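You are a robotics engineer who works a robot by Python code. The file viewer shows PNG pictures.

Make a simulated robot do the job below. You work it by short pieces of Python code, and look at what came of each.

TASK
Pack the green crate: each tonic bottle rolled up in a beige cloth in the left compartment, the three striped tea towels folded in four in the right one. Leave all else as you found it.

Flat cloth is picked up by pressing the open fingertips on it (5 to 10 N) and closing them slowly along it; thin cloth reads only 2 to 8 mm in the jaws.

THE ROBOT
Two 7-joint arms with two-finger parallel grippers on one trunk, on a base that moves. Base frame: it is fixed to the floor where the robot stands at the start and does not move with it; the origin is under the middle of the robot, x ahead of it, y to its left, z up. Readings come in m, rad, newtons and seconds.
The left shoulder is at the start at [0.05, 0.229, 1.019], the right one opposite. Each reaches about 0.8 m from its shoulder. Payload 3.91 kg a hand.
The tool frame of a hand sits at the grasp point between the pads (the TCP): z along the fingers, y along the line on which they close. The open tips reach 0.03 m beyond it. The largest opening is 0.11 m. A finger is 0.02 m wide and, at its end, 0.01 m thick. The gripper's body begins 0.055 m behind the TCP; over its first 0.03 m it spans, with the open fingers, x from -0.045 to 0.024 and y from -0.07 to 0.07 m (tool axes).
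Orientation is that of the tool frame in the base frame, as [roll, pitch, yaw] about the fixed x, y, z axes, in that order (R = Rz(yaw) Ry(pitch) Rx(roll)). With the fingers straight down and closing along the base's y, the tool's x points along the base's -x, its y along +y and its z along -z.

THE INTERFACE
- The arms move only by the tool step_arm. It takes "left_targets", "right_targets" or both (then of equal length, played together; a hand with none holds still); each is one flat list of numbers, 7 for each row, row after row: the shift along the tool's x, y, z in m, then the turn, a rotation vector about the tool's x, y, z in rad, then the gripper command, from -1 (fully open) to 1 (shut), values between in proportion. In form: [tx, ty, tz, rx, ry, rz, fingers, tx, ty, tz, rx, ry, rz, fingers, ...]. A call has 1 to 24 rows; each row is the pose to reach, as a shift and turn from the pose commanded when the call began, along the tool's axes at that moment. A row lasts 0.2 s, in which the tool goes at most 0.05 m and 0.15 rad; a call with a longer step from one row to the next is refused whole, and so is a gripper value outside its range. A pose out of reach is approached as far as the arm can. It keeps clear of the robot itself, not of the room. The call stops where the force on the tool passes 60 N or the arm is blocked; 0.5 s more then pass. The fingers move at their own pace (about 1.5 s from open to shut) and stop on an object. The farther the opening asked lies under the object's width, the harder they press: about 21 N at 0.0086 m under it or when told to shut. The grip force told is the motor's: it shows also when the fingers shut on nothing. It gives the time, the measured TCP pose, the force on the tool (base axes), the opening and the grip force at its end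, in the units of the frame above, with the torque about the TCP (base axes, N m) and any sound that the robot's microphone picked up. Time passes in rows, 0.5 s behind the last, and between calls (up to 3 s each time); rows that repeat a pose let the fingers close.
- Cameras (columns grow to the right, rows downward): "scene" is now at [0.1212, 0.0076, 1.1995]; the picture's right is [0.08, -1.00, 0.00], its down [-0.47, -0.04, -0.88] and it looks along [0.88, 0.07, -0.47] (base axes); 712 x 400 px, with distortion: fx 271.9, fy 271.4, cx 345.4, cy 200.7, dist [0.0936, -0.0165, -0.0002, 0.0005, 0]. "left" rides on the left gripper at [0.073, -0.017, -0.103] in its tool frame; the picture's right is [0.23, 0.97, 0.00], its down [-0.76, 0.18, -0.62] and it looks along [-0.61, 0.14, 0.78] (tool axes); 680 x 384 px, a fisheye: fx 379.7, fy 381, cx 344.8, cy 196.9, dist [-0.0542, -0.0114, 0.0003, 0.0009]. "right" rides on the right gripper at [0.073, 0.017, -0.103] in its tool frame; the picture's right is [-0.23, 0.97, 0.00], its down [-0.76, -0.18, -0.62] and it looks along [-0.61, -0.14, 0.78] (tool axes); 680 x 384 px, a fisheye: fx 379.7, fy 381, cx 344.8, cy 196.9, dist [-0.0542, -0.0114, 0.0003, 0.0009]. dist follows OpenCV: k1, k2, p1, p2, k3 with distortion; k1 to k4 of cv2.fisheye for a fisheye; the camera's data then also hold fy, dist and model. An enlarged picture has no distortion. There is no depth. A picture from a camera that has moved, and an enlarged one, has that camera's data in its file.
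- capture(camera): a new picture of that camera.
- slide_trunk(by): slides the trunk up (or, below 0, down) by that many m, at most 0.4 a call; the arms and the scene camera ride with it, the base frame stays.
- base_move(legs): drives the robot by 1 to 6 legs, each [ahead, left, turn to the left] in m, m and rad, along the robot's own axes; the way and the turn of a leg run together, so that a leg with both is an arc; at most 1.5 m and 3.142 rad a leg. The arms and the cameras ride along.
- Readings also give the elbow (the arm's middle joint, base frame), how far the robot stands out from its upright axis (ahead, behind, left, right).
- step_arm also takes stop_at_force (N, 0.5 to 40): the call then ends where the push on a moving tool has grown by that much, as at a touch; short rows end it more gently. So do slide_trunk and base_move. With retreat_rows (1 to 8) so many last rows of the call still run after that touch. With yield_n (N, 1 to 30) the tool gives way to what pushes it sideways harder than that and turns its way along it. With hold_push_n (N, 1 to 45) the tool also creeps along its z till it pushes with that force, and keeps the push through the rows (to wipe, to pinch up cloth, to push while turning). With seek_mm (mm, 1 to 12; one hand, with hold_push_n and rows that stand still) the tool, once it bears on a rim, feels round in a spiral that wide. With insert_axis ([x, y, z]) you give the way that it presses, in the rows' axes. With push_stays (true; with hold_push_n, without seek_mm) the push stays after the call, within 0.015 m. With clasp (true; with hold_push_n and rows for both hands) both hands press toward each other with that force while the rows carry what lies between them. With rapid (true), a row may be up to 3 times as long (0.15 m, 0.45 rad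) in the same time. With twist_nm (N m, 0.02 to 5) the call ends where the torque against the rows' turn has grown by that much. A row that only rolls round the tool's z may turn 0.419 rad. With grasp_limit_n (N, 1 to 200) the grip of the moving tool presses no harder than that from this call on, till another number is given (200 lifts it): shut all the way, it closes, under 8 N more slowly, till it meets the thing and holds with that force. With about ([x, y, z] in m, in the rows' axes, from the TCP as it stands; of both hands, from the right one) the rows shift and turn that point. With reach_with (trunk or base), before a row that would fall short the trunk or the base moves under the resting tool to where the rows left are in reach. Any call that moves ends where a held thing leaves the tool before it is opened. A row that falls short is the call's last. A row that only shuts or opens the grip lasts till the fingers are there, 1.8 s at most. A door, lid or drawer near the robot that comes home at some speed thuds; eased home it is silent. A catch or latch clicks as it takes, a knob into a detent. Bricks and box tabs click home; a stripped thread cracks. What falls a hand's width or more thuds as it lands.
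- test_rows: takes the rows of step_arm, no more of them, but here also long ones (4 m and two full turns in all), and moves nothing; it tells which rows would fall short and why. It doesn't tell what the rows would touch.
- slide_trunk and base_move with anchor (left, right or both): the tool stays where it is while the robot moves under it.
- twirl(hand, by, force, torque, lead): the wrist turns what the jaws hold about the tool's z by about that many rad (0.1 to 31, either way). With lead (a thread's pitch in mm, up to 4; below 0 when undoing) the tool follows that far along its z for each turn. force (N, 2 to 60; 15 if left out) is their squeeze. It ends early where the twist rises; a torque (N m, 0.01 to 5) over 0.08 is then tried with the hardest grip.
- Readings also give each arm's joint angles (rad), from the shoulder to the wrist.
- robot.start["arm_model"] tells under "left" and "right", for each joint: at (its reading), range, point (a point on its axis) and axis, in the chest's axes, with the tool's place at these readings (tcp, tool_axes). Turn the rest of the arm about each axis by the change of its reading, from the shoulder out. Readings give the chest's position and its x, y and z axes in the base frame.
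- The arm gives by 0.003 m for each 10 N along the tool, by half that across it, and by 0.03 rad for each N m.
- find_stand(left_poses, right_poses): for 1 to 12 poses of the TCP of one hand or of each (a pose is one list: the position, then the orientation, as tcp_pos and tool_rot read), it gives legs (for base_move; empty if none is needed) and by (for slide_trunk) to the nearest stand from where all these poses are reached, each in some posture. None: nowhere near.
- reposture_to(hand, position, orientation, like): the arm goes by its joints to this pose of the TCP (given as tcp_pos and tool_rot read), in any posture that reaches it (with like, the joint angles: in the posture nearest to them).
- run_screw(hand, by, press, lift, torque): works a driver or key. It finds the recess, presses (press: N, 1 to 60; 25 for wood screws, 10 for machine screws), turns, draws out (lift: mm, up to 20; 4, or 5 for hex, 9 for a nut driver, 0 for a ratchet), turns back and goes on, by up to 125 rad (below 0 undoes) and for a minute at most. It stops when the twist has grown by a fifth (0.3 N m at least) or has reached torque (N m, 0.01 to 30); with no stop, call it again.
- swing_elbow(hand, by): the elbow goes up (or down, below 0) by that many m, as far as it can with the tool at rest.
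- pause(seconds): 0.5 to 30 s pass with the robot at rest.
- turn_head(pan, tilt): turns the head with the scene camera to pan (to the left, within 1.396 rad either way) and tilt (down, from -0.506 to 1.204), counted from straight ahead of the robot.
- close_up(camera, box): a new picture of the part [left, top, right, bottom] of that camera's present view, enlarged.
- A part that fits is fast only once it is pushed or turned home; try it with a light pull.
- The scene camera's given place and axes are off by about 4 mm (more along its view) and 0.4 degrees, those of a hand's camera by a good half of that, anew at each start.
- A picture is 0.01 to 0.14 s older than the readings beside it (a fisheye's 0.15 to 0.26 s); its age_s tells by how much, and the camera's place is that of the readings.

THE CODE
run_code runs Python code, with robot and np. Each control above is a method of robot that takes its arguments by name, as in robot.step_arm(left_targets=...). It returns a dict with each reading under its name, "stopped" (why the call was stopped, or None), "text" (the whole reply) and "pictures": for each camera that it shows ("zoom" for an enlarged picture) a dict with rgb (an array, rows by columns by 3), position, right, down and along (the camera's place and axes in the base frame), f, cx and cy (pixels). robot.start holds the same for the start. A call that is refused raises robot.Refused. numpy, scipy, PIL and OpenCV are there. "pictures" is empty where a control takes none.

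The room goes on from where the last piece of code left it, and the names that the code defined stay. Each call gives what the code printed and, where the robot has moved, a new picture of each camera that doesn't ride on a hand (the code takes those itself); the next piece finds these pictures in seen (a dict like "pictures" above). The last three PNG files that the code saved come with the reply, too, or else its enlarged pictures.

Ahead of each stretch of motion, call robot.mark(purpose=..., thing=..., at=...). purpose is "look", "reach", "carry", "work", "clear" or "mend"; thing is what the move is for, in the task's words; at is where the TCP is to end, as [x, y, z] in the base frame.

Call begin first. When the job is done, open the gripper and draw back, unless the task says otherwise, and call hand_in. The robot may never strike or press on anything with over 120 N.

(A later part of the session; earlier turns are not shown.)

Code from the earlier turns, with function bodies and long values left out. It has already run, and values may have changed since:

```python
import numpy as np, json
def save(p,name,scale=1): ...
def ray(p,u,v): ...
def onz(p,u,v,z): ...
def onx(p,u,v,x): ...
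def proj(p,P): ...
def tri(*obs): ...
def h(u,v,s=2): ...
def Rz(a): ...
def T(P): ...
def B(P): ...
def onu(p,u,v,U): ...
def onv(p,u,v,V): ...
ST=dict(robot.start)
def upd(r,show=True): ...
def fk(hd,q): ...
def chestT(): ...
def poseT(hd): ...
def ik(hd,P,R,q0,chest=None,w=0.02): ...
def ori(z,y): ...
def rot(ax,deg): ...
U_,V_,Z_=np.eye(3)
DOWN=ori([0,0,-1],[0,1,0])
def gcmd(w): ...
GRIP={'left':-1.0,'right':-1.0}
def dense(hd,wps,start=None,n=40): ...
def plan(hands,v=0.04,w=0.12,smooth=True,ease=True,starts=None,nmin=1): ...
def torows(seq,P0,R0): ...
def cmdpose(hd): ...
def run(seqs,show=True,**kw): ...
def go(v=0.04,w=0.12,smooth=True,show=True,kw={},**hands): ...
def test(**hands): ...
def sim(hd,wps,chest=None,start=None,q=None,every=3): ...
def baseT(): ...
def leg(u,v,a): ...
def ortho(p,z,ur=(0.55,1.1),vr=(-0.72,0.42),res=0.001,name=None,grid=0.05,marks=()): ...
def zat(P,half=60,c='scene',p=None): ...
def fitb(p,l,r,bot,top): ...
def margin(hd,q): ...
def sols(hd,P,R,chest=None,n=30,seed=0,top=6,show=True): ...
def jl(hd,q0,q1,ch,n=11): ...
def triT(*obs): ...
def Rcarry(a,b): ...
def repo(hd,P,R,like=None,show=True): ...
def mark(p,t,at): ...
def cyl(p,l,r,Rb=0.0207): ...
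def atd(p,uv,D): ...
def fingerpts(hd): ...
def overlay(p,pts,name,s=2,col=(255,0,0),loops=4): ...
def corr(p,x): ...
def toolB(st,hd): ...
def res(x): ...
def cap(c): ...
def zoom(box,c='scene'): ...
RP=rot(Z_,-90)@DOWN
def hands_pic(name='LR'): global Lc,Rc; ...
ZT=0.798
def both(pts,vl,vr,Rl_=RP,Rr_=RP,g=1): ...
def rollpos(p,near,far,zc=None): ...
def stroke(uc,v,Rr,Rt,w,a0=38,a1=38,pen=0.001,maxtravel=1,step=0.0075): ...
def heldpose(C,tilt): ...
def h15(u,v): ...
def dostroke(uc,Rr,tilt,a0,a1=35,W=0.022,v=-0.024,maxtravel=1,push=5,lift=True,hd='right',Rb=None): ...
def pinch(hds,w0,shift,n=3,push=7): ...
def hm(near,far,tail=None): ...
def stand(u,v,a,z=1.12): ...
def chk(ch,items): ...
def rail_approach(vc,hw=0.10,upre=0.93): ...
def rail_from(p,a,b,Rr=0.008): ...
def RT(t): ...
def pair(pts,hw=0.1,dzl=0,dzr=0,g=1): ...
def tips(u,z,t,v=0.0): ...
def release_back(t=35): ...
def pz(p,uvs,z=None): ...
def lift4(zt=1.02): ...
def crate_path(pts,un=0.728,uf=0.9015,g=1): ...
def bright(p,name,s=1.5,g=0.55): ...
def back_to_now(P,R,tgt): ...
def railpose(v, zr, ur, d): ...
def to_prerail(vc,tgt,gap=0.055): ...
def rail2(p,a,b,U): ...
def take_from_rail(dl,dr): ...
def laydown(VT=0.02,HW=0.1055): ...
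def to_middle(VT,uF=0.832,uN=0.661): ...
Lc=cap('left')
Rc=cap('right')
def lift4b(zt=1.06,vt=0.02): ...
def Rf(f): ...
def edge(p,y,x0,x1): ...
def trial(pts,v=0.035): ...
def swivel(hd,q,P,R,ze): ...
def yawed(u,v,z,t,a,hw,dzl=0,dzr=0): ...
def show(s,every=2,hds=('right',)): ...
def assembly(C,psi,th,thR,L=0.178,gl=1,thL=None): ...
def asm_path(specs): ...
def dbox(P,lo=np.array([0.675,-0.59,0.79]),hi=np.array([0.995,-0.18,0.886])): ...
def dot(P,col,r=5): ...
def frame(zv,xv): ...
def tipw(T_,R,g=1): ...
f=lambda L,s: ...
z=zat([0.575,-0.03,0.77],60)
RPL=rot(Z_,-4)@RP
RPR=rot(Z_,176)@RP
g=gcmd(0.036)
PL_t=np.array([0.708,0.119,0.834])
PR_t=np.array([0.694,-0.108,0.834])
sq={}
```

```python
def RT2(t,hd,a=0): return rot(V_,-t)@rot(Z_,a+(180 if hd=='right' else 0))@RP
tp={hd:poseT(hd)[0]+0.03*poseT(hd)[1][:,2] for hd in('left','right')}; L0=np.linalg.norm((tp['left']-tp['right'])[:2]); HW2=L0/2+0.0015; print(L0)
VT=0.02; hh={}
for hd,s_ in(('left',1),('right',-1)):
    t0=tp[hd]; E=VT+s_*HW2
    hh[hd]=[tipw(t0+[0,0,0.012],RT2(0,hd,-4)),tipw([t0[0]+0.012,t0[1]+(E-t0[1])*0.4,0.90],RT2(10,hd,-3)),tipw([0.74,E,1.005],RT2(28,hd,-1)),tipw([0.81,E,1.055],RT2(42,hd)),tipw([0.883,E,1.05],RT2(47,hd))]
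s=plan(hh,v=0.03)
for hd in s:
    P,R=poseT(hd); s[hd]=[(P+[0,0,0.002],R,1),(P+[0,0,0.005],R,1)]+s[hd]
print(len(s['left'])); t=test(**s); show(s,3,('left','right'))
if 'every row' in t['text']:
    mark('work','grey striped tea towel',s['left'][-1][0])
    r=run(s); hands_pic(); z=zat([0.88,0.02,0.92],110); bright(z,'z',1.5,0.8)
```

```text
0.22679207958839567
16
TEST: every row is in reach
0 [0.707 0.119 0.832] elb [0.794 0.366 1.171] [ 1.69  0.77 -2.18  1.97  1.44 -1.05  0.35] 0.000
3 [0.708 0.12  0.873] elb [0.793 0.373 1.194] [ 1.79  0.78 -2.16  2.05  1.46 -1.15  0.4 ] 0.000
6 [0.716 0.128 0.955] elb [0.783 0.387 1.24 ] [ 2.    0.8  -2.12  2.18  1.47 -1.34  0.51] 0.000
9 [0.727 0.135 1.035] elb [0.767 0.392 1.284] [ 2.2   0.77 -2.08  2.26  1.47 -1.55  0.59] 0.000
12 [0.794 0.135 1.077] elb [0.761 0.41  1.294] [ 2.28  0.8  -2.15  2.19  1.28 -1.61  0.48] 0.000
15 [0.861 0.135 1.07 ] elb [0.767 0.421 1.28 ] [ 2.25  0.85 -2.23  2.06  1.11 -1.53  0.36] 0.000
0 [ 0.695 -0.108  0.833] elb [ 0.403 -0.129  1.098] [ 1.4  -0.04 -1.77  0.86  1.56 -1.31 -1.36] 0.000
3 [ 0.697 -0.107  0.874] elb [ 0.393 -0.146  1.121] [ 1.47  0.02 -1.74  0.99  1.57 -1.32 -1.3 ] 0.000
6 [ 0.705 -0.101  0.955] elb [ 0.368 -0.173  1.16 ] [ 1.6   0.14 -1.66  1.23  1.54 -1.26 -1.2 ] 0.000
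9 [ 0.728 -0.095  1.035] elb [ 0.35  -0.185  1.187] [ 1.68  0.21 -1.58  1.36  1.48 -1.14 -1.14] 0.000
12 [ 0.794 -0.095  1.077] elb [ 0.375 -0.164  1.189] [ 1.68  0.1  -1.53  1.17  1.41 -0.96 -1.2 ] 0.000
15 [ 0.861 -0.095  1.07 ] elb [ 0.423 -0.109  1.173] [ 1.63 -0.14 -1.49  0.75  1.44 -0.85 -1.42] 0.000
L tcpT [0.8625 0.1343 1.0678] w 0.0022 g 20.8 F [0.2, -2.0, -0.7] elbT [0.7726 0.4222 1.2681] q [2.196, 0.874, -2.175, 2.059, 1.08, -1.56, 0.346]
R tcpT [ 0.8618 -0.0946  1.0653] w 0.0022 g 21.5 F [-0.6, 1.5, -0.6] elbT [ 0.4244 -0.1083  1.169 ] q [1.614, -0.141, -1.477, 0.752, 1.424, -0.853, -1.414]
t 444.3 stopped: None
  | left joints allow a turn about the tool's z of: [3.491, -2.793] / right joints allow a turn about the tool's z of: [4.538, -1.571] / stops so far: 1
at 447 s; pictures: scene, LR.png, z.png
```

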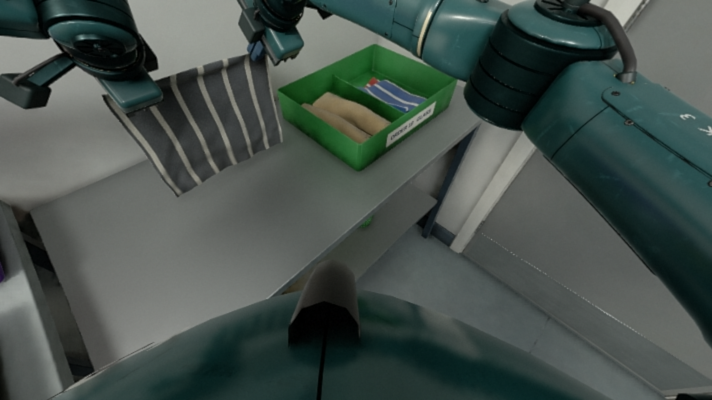

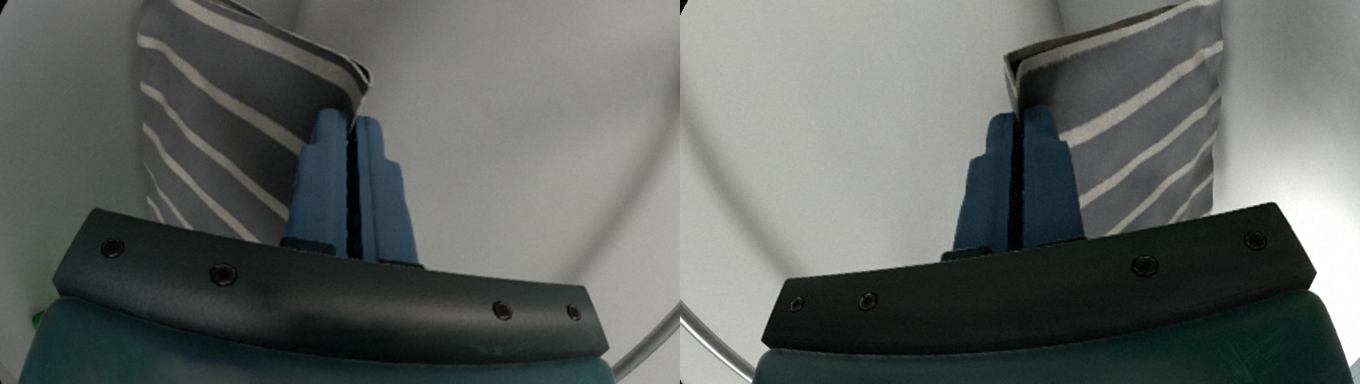

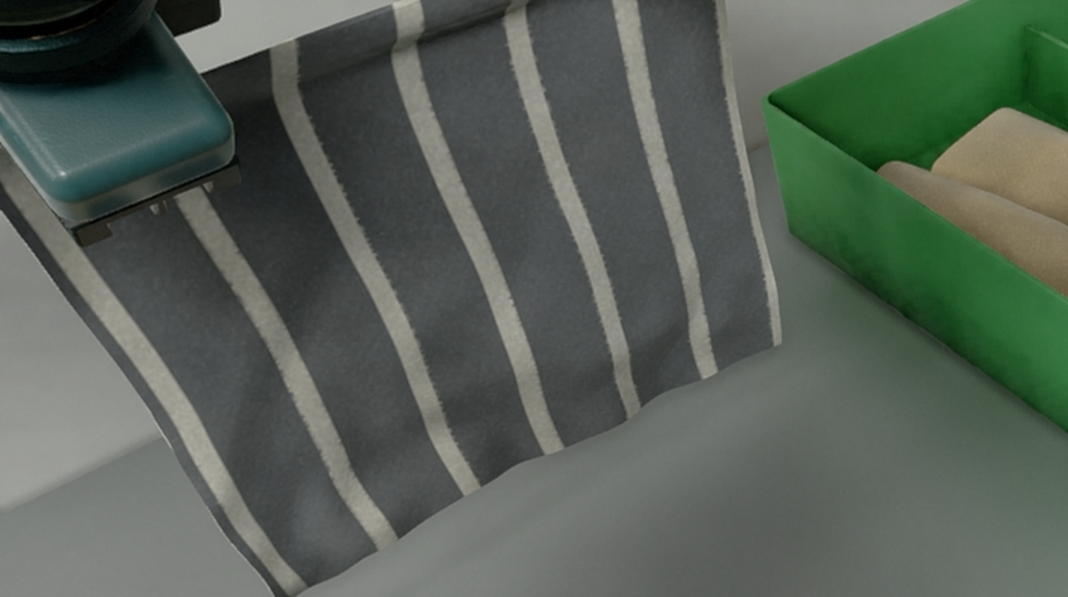

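```python
print([onu(z,x/1.5,y/1.5,0.885).round(3) for x,y in[(290,592),(550,452),(780,345)]])
pts=[(0.876,1.028,47),(0.858,1.007,46),(0.787,0.941,42),(0.716,0.87,38),(0.672,0.82,35),(0.652,0.8085,35)]
hh={hd:[tipw([u,VT+s_*HW2,z_],RT2(t_,hd)) for u,z_,t_ in pts] for hd,s_ in(('left',1),('right',-1))}
s=plan(hh,v=0.027); print(len(s['left'])); t=test(**s)
cam=[(P+R@[0.073,0.017,-0.103]) for P,R,g_ in s['right']]; print([round(dbox(c),3) for c in cam])
if 'every row' in t['text']:
    mark('work','grey striped tea towel',s['left'][-1][0])
    r=run(s); hands_pic(); p=cap('scene'); ortho(p,ZT+0.003,(0.55,1.0),(-0.3,0.3),0.0008,'o')
```

```text
[array([0.885, 0.164, 0.835]), array([0.885, 0.033, 0.832]), array([ 0.885, -0.104,  0.818])]
14
TEST: every row is in reach
[np.float64(0.226), np.float64(0.208), np.float64(0.191), np.float64(0.175), np.float64(0.16), np.float64(0.145), np.float64(0.129), np.float64(0.114), np.float64(0.103), np.float64(0.096), np.float64(0.092), np.float64(0.094), np.float64(0.107), np.float64(0.116)]
L tcpT [0.6323 0.1346 0.8338] w 0.0022 g 20.9 F [0.2, -0.1, -0.7] elbT [0.7624 0.2459 1.1331] q [1.536, 0.363, -2.201, 2.232, 0.904, -1.677, 1.241]
R tcpT [ 0.6345 -0.0961  0.8335] w 0.0022 g 20.4 F [0.2, -0.1, -0.4] elbT [ 0.2697 -0.2227  1.085 ] q [1.335, 0.483, -1.813, 1.724, 0.866, -0.768, -0.805]
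t 451.5 stopped: None
  | left joints allow a turn about the tool's z of: [4.538, -2.094] / right joints allow a turn about the tool's z of: [4.887, -3.142] / stops so far: 1
at 451 s; pictures: scene, LR.png, o.png
```

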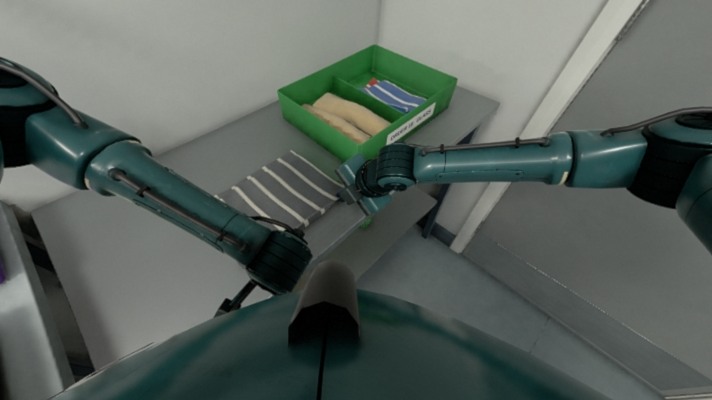

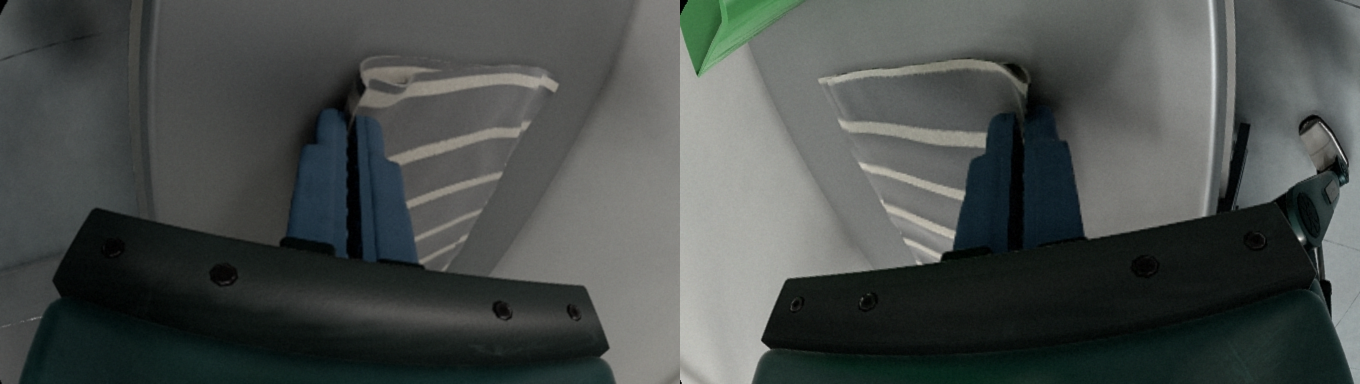

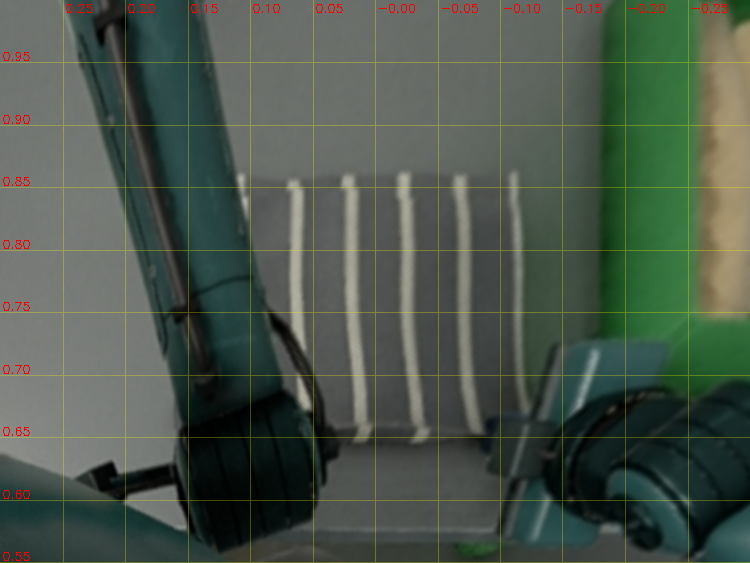

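```python
z=zat([0.85,0.0,0.80],45); bright(z,'z',1.6,0.7)
zl=zoom([330,30,580,280],'left'); bright(zl,'zl',1.3,0.7)
zr_=zoom([120,40,370,290],'right'); bright(zr_,'zr',1.3,0.7)
```

```text
at 451 s; pictures: z.png, zl.png, zr.png
```

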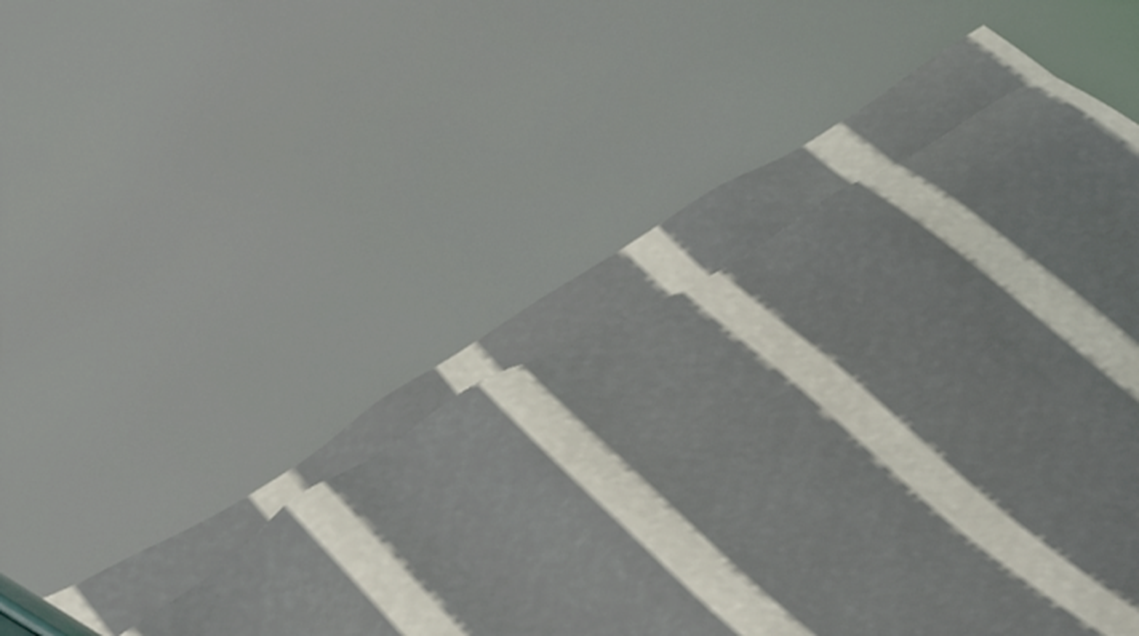

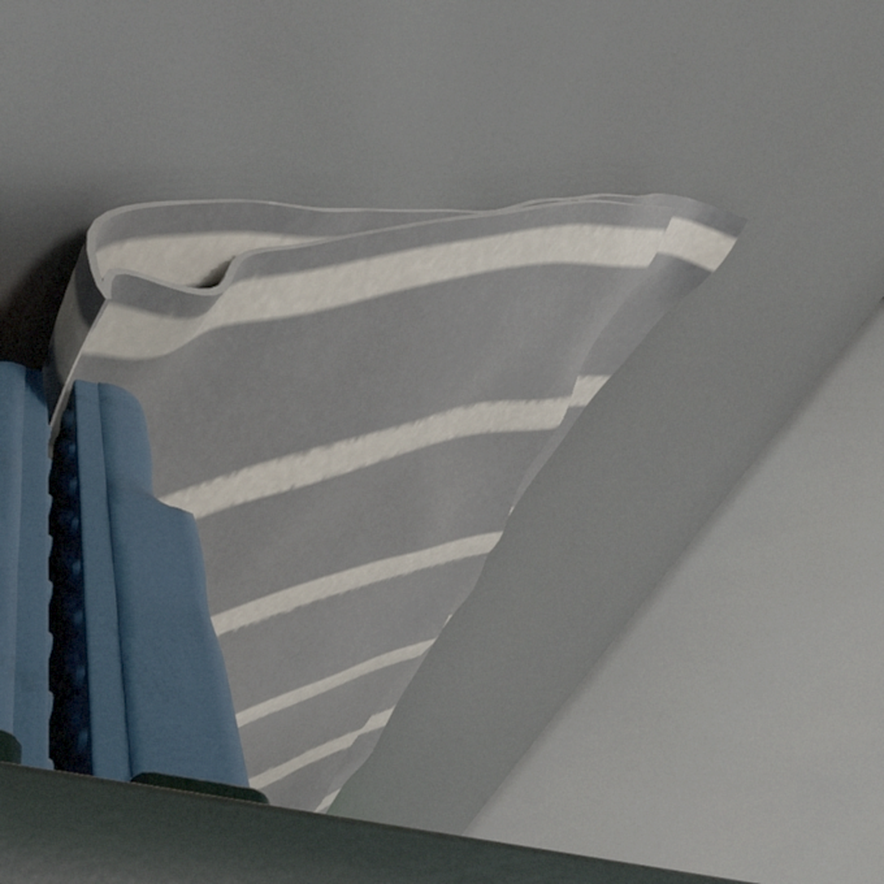

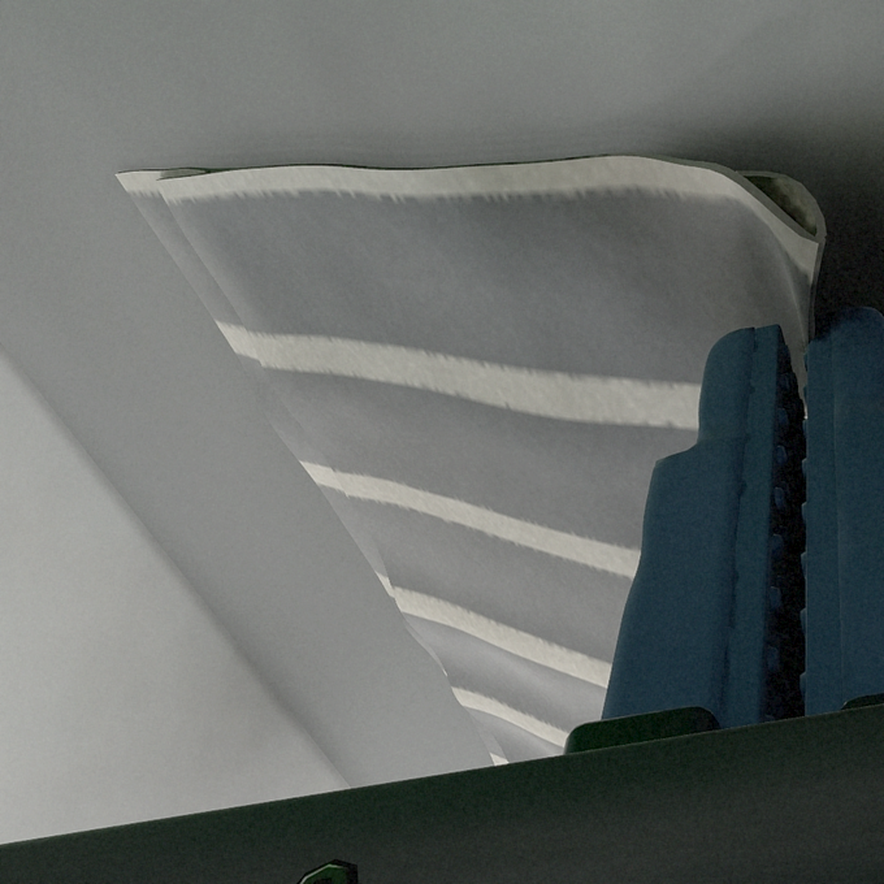

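```python
print(pz(z,[(456/1.6,355/1.6)],ZT+0.002),pz(z,[(498/1.6,377/1.6)],ZT+0.004))
y=RT(35)[:,1]; sq={}
for hd in('left','right'):
    P,R=poseT(hd); R=RT2(35,hd)
    sq[hd]=[(P+0.005*y,R,gcmd(0.014)),(P+0.012*y+[-0.004,0,0],R,gcmd(0.028)),(P+0.013*y+[-0.018,0,0],R,gcmd(0.03)),(P+0.013*y+[-0.034,0,0.003],R,gcmd(0.03)),(P+0.013*y+[-0.046,0,0.018],R,gcmd(0.03)),(P+0.013*y+[-0.048,0,0.04],R,gcmd(0.034))]
st={hd:sq[hd][-1][:2] for hd in sq}; GRIP['left']=GRIP['right']=gcmd(0.034); g=gcmd(0.04); VM=0.02; uF=0.853; uN=0.667
nx=dict(left=[([0.65,VM+0.125,0.915],rot(Z_,15)@RT(22),g),([0.78,VM+0.10,0.925],rot(Z_,60)@RP,g),([uF-0.002,VM+0.022,0.885],rot(Z_,87)@RP,g),([uF,VM+0.004,0.85],DOWN,g)],
        right=[([0.61,VM-0.11,0.915],RT2(22,'right',-15),g),([0.63,VM-0.09,0.925],rot(Z_,120)@RP,g),([uN-0.006,VM-0.025,0.885],rot(Z_,93)@RP,g),([uN,VM-0.006,0.85],DOWN,g)])
s2=plan(nx,starts=st); s={hd:sq[hd]+s2[hd] for hd in sq}; print(len(s['left']))
t=test(**{hd:s[hd][:24] for hd in s})
if 'every row' in t['text']:
    mark('clear','grey striped tea towel',[0.595,0.135,0.875]); r=run(sq,show=False)
    mark('reach','grey striped tea towel',[uF,0.024,0.835]); r=run(s2)
    hands_pic(); save(Lc,'L',1.5); save(Rc,'R',1.5); p=cap('scene'); ortho(p,ZT+0.003,(0.55,1.0),(-0.3,0.3),0.0008,'o')
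```

```text
[[0.8584 0.0212 0.8   ]] [[0.8455 0.0193 0.802 ]]
23
TEST: every row is in reach
L tcpT [0.8546 0.0242 0.8498] w 0.0394 g 0.1 F [-0.4, 0.4, -0.1] elbT [0.7841 0.3037 1.1269] q [1.484, 0.571, -1.813, 1.182, 1.614, -1.272, 1.395]
R tcpT [0.6676 0.0136 0.8486] w 0.0389 g 0.0 F [-0.3, -0.1, 0.0] elbT [ 0.4082 -0.1243  1.1009] q [1.405, -0.07, -1.74, 1.243, 1.459, -1.375, 0.56]
t 457.0 stopped: None
  | left joints allow a turn about the tool's z of: [4.363, -1.571] / right joints allow a turn about the tool's z of: [2.443, -3.491] / stops so far: 1
at 457 s; pictures: scene, L.png, R.png, o.png
```

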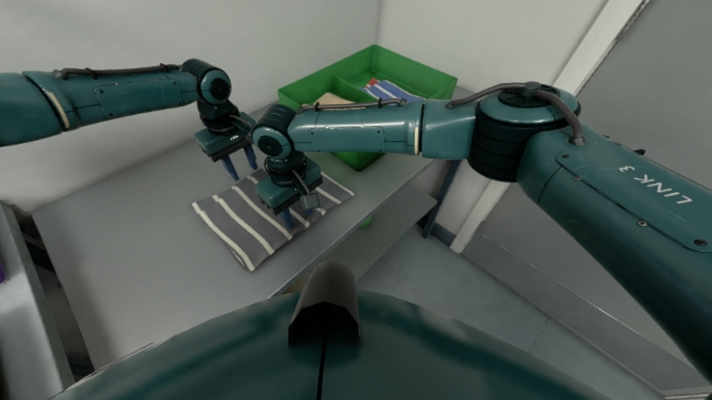

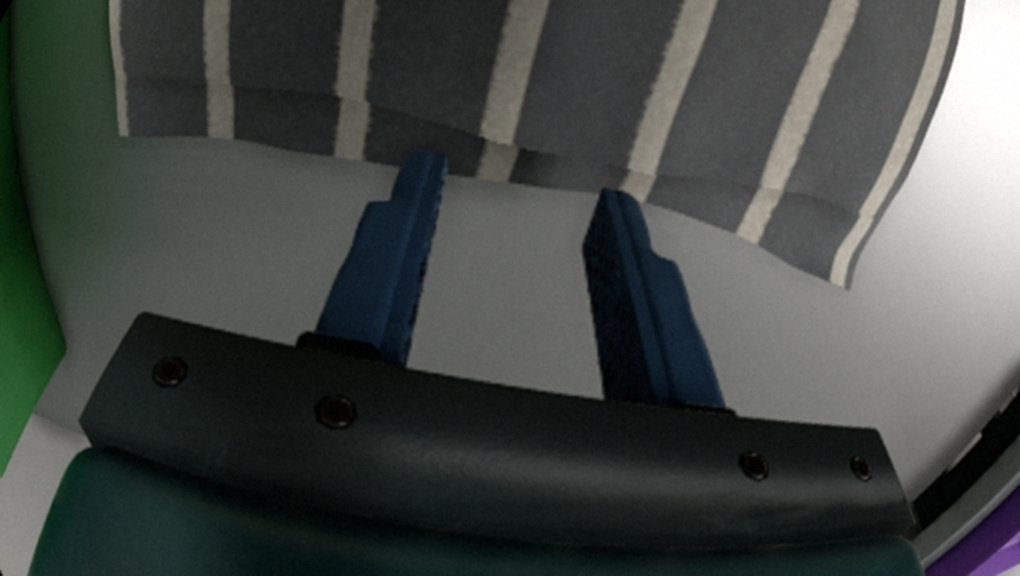

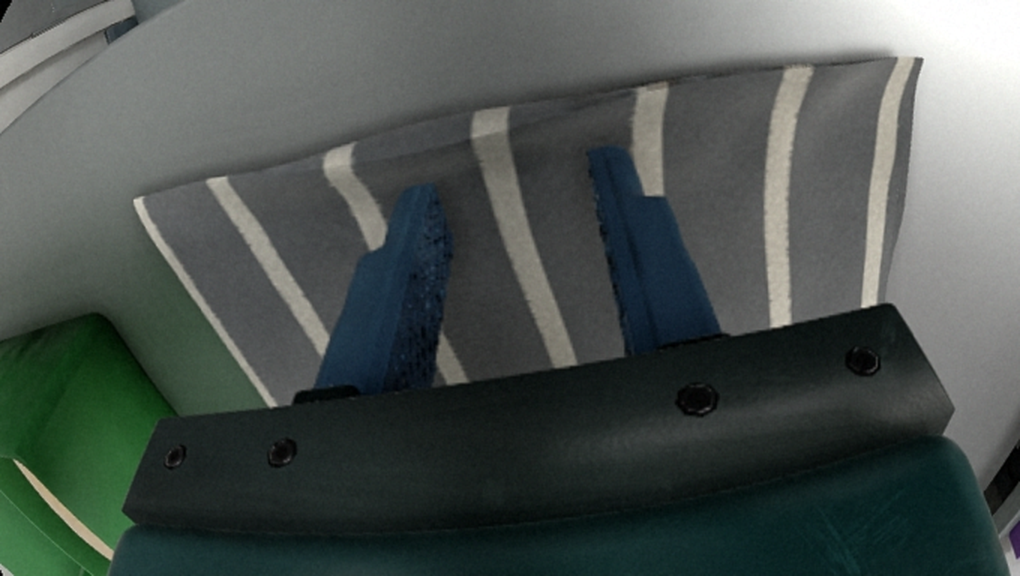

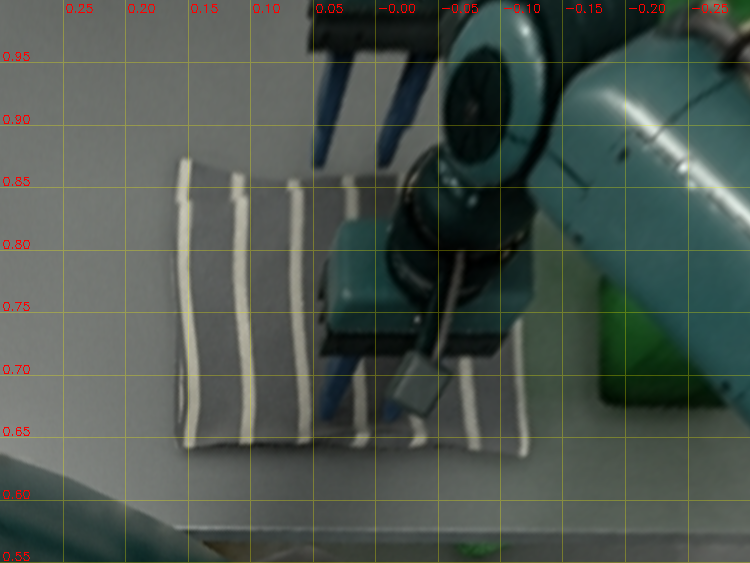

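```python
zl=zoom([210,30,490,190],'left'); bright(zl,'zl',1.4,0.55)
z=zat([0.85,0.03,0.80],30); bright(z,'z',1.5,0.7)
f=lambda L,s:[(x/s,y/s) for x,y in L]
print('bottom',pz(Lc,f([(120,135),(220,138),(348,158),(495,180),(570,188),(635,201),(747,238),(850,290)],1.5),ZT+0.001)[:,:2])
print('top',pz(Lc,f([(118,80),(220,87),(352,99),(430,116),(498,141),(570,157),(643,173),(772,192),(876,216)],1.5),ZT+0.003)[:,:2])
print('fold',pz(Rc,f([(134,199),(490,109),(922,59)],1.5),ZT+0.006)[:,:2])
```

```text
bottom [[ 0.8641 -0.1171]
 [ 0.8613 -0.0723]
 [ 0.862  -0.0273]
 [ 0.8605  0.0181]
 [ 0.8579  0.0407]
 [ 0.8571  0.0616]
 [ 0.8599  0.1045]
 [ 0.8691  0.1612]]
top [[ 0.8422 -0.1149]
 [ 0.8428 -0.0713]
 [ 0.8419 -0.0275]
 [ 0.8432 -0.0043]
 [ 0.8469  0.0162]
 [ 0.847   0.0375]
 [ 0.8464  0.0601]
 [ 0.8403  0.1041]
 [ 0.8353  0.1512]]
fold [[ 0.6381 -0.1197]
 [ 0.6462  0.0109]
 [ 0.6456  0.1508]]
at 457 s; pictures: zl.png, z.png
```

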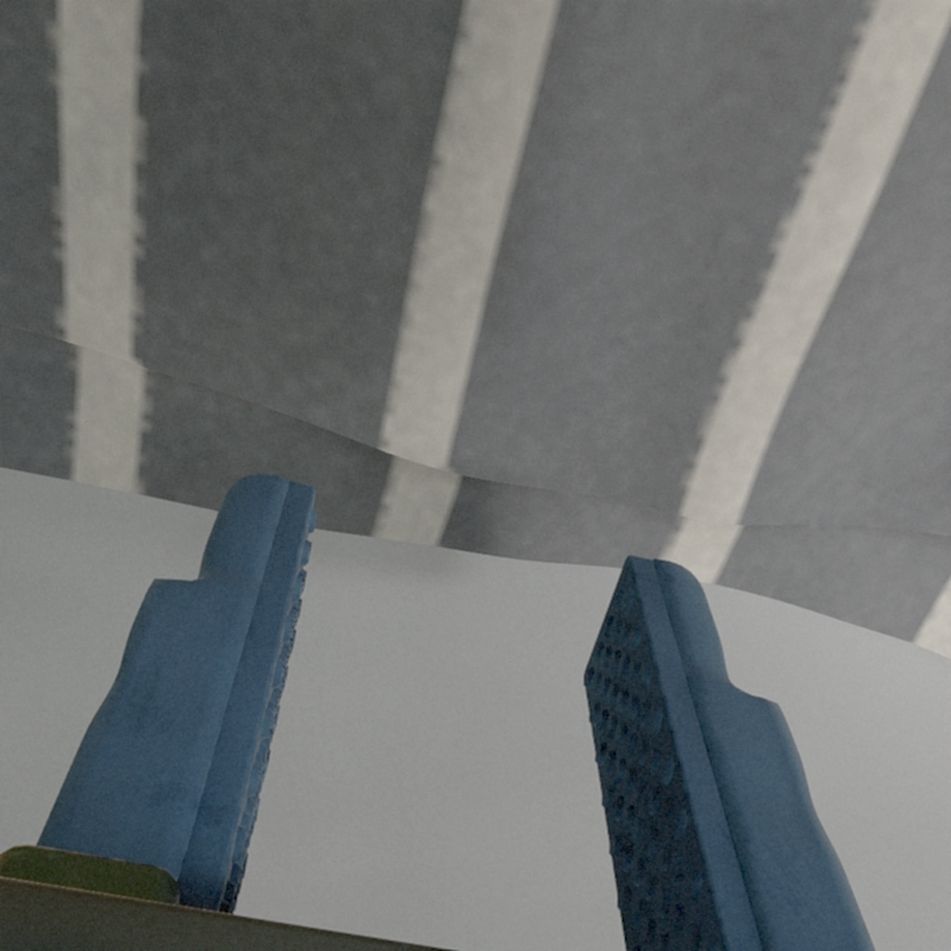

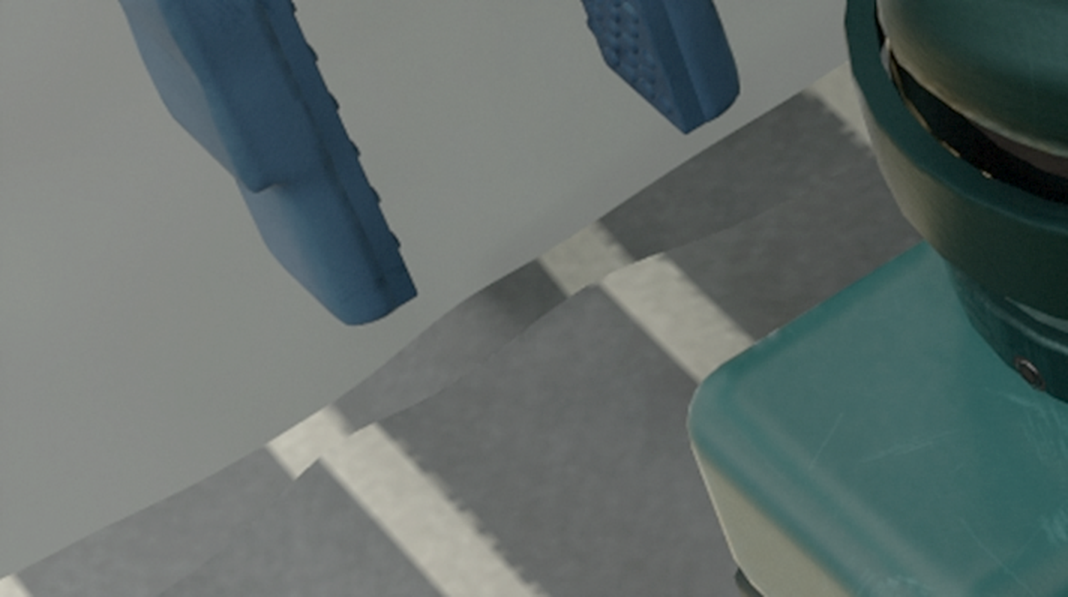

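```python
PN=np.array([0.669,0.015,0.835]); g=gcmd(0.04)
mark('reach','grey striped tea towel',PN)
P,R=poseT('right')
r=run({'right':[((P+PN)/2,DOWN,g)]+[(PN,DOWN,g)]*4},hold_push_n=8,show=False)
if ST['right_wrist_force'][2]>4:
    r=pinch(['right'],0.04,dict(right=0*U_),n=5,push=8)
    P,R=poseT('right'); mark('work','grey striped tea towel',P+[-0.011,0,0.012])
    r=run({'right':[(P+d,DOWN,1) for d in np.array([[0,0,0.002],[0,0,0.005],[-0.002,0,0.009],[-0.007,0,0.012],[-0.011,0,0.012]])]})
hands_pic(); zl=zoom([210,30,490,190],'left'); bright(zl,'zl',1.4,0.55)
```

```text
L tcpT [0.8536 0.0249 0.8501] w 0.0394 g 0.1 F [-0.3, 0.5, -0.2] elbT [0.7843 0.3046 1.1269] q [1.485, 0.574, -1.815, 1.189, 1.613, -1.271, 1.396]
R tcpT [0.6688 0.015  0.831 ] w 0.0035 g 10.7 F [-0.3, 0.1, 8.7] elbT [ 0.4088 -0.1193  1.089 ] q [1.367, -0.08, -1.749, 1.21, 1.435, -1.349, 0.543]
t 461.0 stopped: None
  | right joints allow a turn about the tool's z of: [2.443, -3.491] / stops so far: 1
L tcpT [0.854  0.0247 0.8499] w 0.0394 g 0.1 F [-0.1, 0.5, -0.3] elbT [0.7843 0.3046 1.1269] q [1.485, 0.574, -1.815, 1.189, 1.613, -1.271, 1.396]
R tcpT [0.6576 0.0144 0.8395] w 0.0033 g 21.1 F [0.0, 0.0, -0.4] elbT [ 0.4012 -0.1303  1.093 ] q [1.382, -0.038, -1.74, 1.293, 1.431, -1.363, 0.583]
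t 462.4 stopped: None
  | right joints allow a turn about the tool's z of: [2.443, -3.491] / stops so far: 1
at 462 s; pictures: scene, LR.png, zl.png
```

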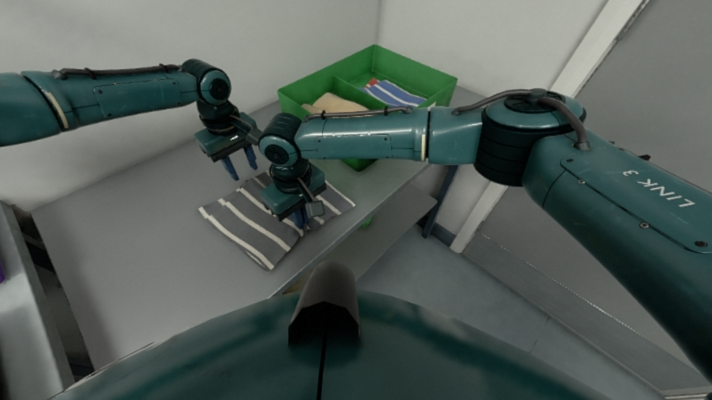

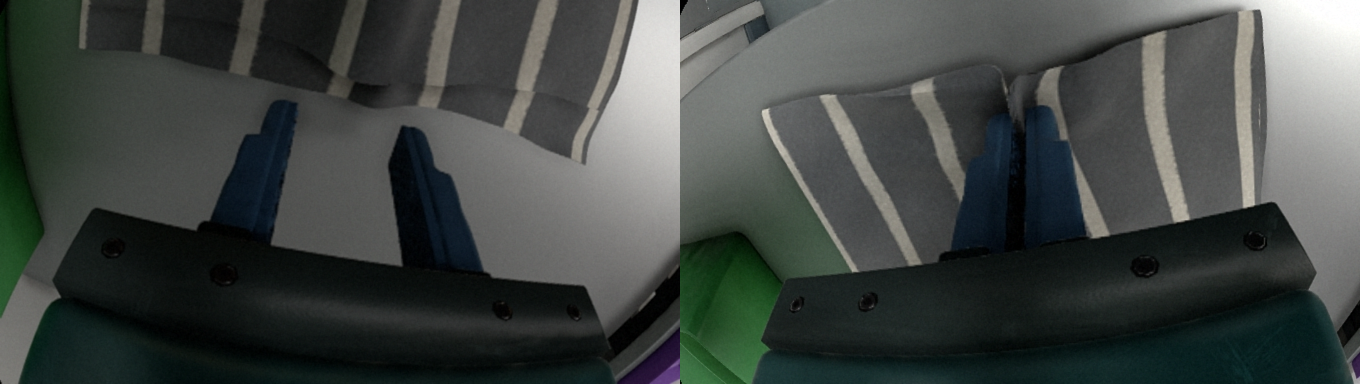

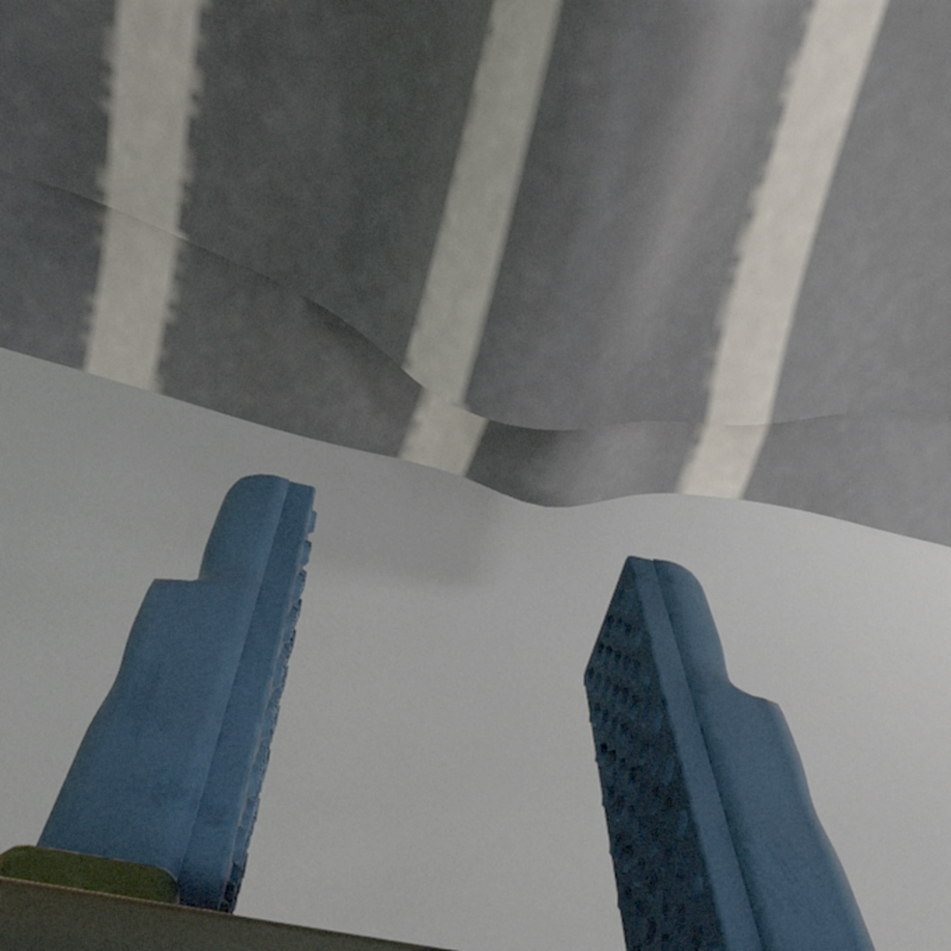

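```python
z=zat([0.84,0.03,0.80],30); bright(z,'z',1.5,0.7)
```

```text
at 462 s; pictures: z.png
```

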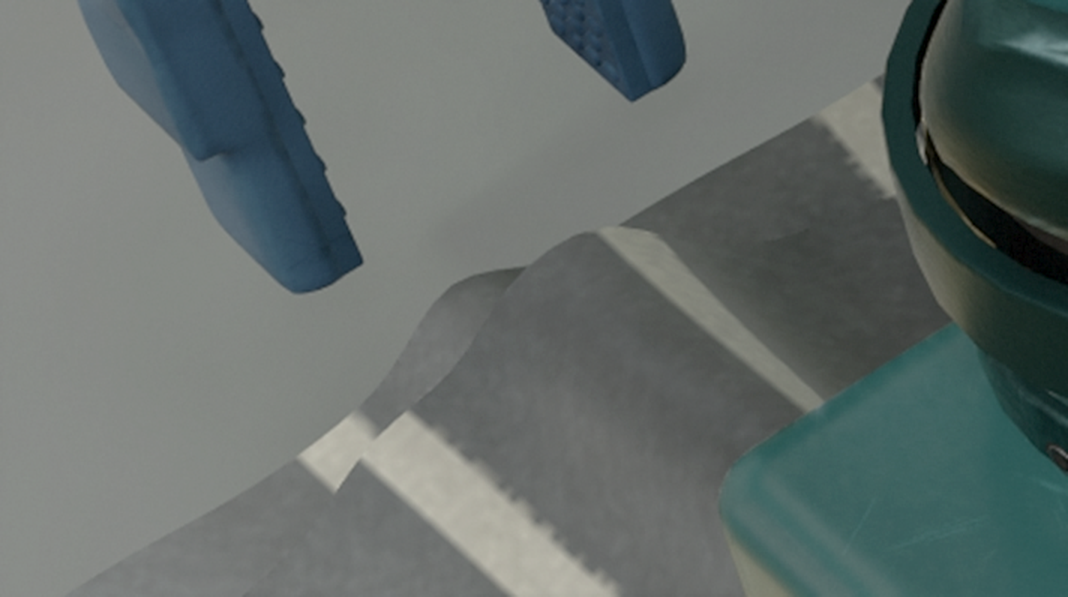

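```python
def tr(a,b): return triT((zl,a[0]/1.4,a[1]/1.4),(z,b[0]/1.5,b[1]/1.5))
print('top stripe4 left end',tr((466,405),(597,232)),'right end',tr((404,370),(660,238)))
print('top stripe3',tr((706,424),(408,411)),tr((770,424),(362,458)))
print('bottom stripe3',tr((680,493),(354,412)),tr((741,498),(298,459)))
print('bottom arch',tr((550,506),(470,278)))
print('bottom flat',pz(zl,f([(90,372),(160,392),(300,432),(400,458),(466,476),(640,494),(680,493)],1.4),ZT+0.001)[:,:2])
print('top flat',pz(zl,f([(105,205),(180,236),(260,272),(660,421),(706,424)],1.4),ZT+0.003)[:,:2])
print('corners',pz(Lc,[(80,48),(586,164)])[:,:2])
```

```text
top stripe4 left end (array([0.8327, 0.0205, 0.8137]), [0.0001, 0.0001]) right end (array([0.8329, 0.0125, 0.8062]), [0.0003, 0.0003])
top stripe3 (array([0.8309, 0.0531, 0.8056]), [0.0001, 0.0001]) (array([0.829 , 0.0616, 0.8048]), [0.0001, 0.0001])
bottom stripe3 (array([0.8447, 0.0559, 0.7964]), [0.0001, 0.0001]) (array([0.8437, 0.0653, 0.7954]), [0.0, 0.0])
bottom arch (array([0.846 , 0.0352, 0.806 ]), [0.0009, 0.0009])
bottom flat [[ 0.8452 -0.0293]
 [ 0.8458 -0.0198]
 [ 0.847  -0.0002]
 [ 0.8476  0.0143]
 [ 0.8481  0.0241]
 [ 0.845   0.0494]
 [ 0.8436  0.055 ]]
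top flat [[ 0.823  -0.0275]
 [ 0.8245 -0.0182]
 [ 0.8265 -0.008 ]
 [ 0.8334  0.0481]
 [ 0.8323  0.0544]]
corners [[ 0.8389 -0.1145]
 [ 0.8462  0.1621]]
at 462 s; pictures: none, as the robot has not moved
```

```python
PF=np.array([0.8445,0.0245,0.834]); g=gcmd(0.04)
mark('reach','grey striped tea towel',PF)
P,R=poseT('left')
r=run({'left':[(np.r_[PF[:2]+(P-PF)[:2]*0.25,0.844],DOWN,g),(PF+[0,0,0.002],DOWN,g)]+[(PF,DOWN,g)]*4},hold_push_n=8)
hands_pic(); zl=zoom([210,30,490,190],'left'); bright(zl,'zl',1.4,0.55); z=zat([0.84,0.03,0.80],30); bright(z,'z',1.5,0.7)
```

```text
L tcpT [0.8445 0.0235 0.8297] w 0.0392 g 0.0 F [0.2, 0.2, 7.2] elbT [0.782  0.3022 1.1159] q [1.445, 0.56, -1.815, 1.189, 1.588, -1.241, 1.417]
R tcpT [0.6566 0.0152 0.8396] w 0.0033 g 20.9 F [0.3, 0.0, -0.3] elbT [ 0.4012 -0.1303  1.093 ] q [1.381, -0.038, -1.74, 1.295, 1.431, -1.363, 0.583]
t 463.8 stopped: None
  | left joints allow a turn about the tool's z of: [4.363, -1.571] / stops so far: 1
at 464 s; pictures: scene, LR.png, zl.png, z.png
```

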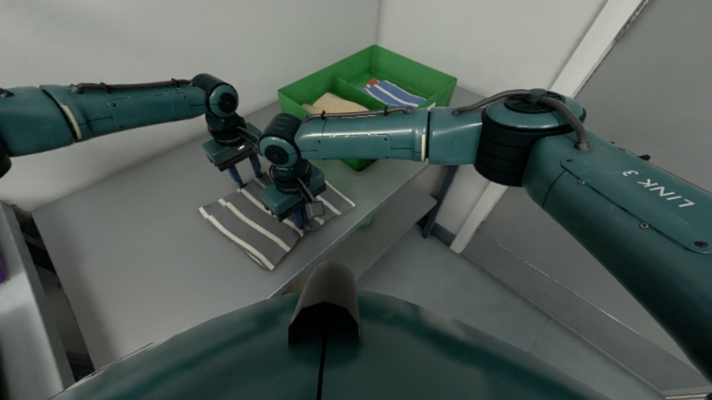

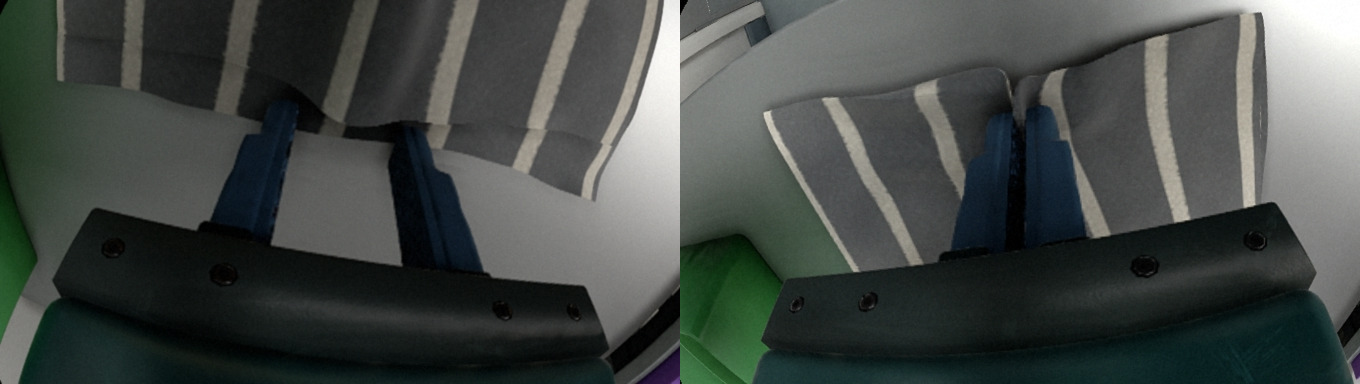

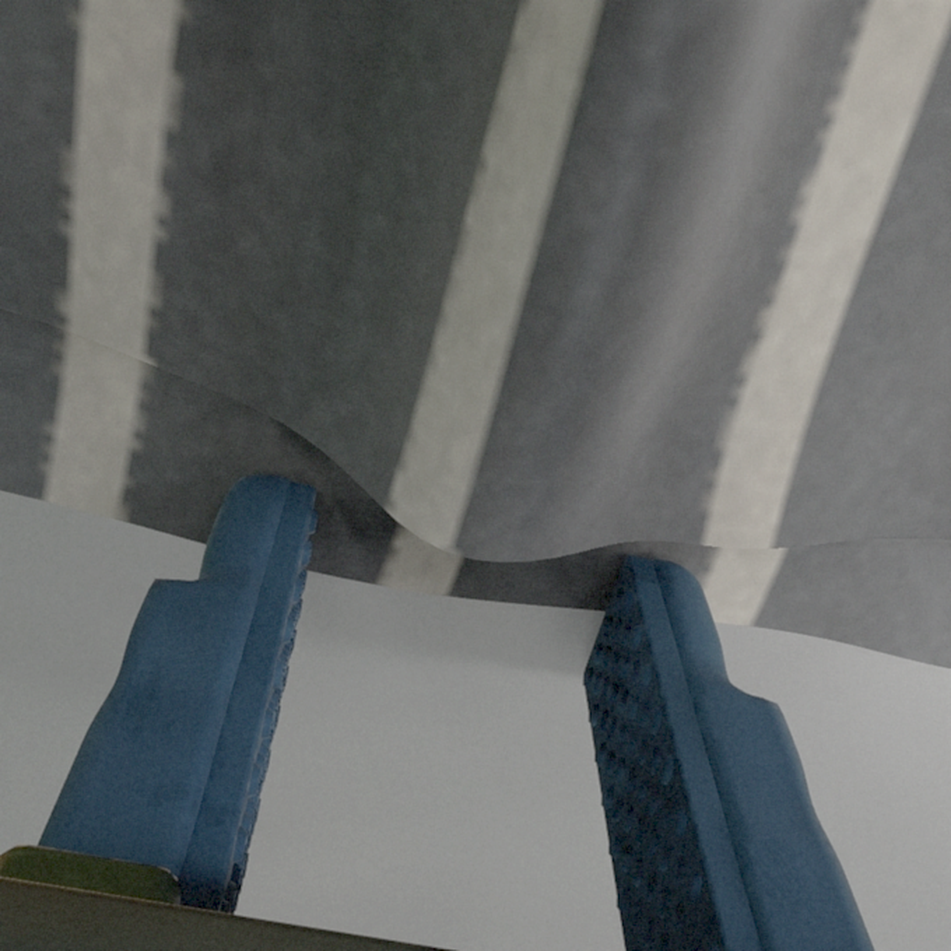

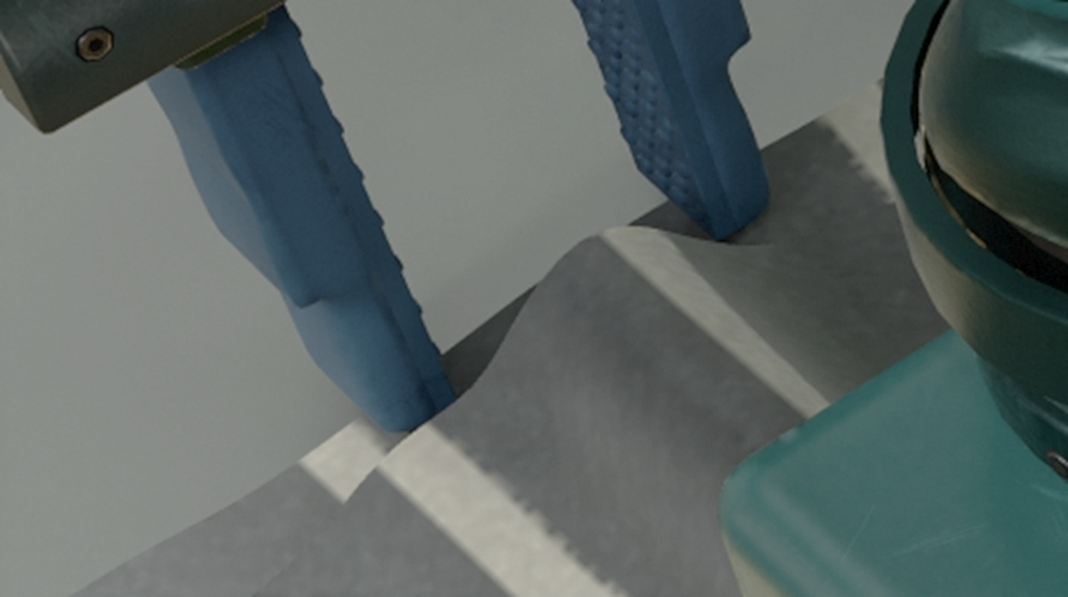

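```python
r=pinch(['left'],0.04,dict(left=0*U_),n=5,push=8)
hands_pic(); zl=zoom([210,30,490,190],'left'); bright(zl,'zl',1.3,0.55); z=zat([0.84,0.03,0.81],30); bright(z,'z',1.3,0.7)
```

```text
L tcpT [0.8443 0.023  0.8297] w 0.0024 g 21.4 F [0.4, -0.2, 7.0] elbT [0.782  0.3019 1.115 ] q [1.44, 0.56, -1.808, 1.189, 1.585, -1.243, 1.417]
R tcpT [0.6567 0.0149 0.8398] w 0.0033 g 20.7 F [-0.2, 0.0, 0.1] elbT [ 0.4012 -0.1303  1.093 ] q [1.382, -0.037, -1.74, 1.295, 1.431, -1.363, 0.583]
t 468.9 stopped: None
  | left joints allow a turn about the tool's z of: [4.363, -1.571] / stops so far: 1
at 469 s; pictures: scene, LR.png, zl.png, z.png
```

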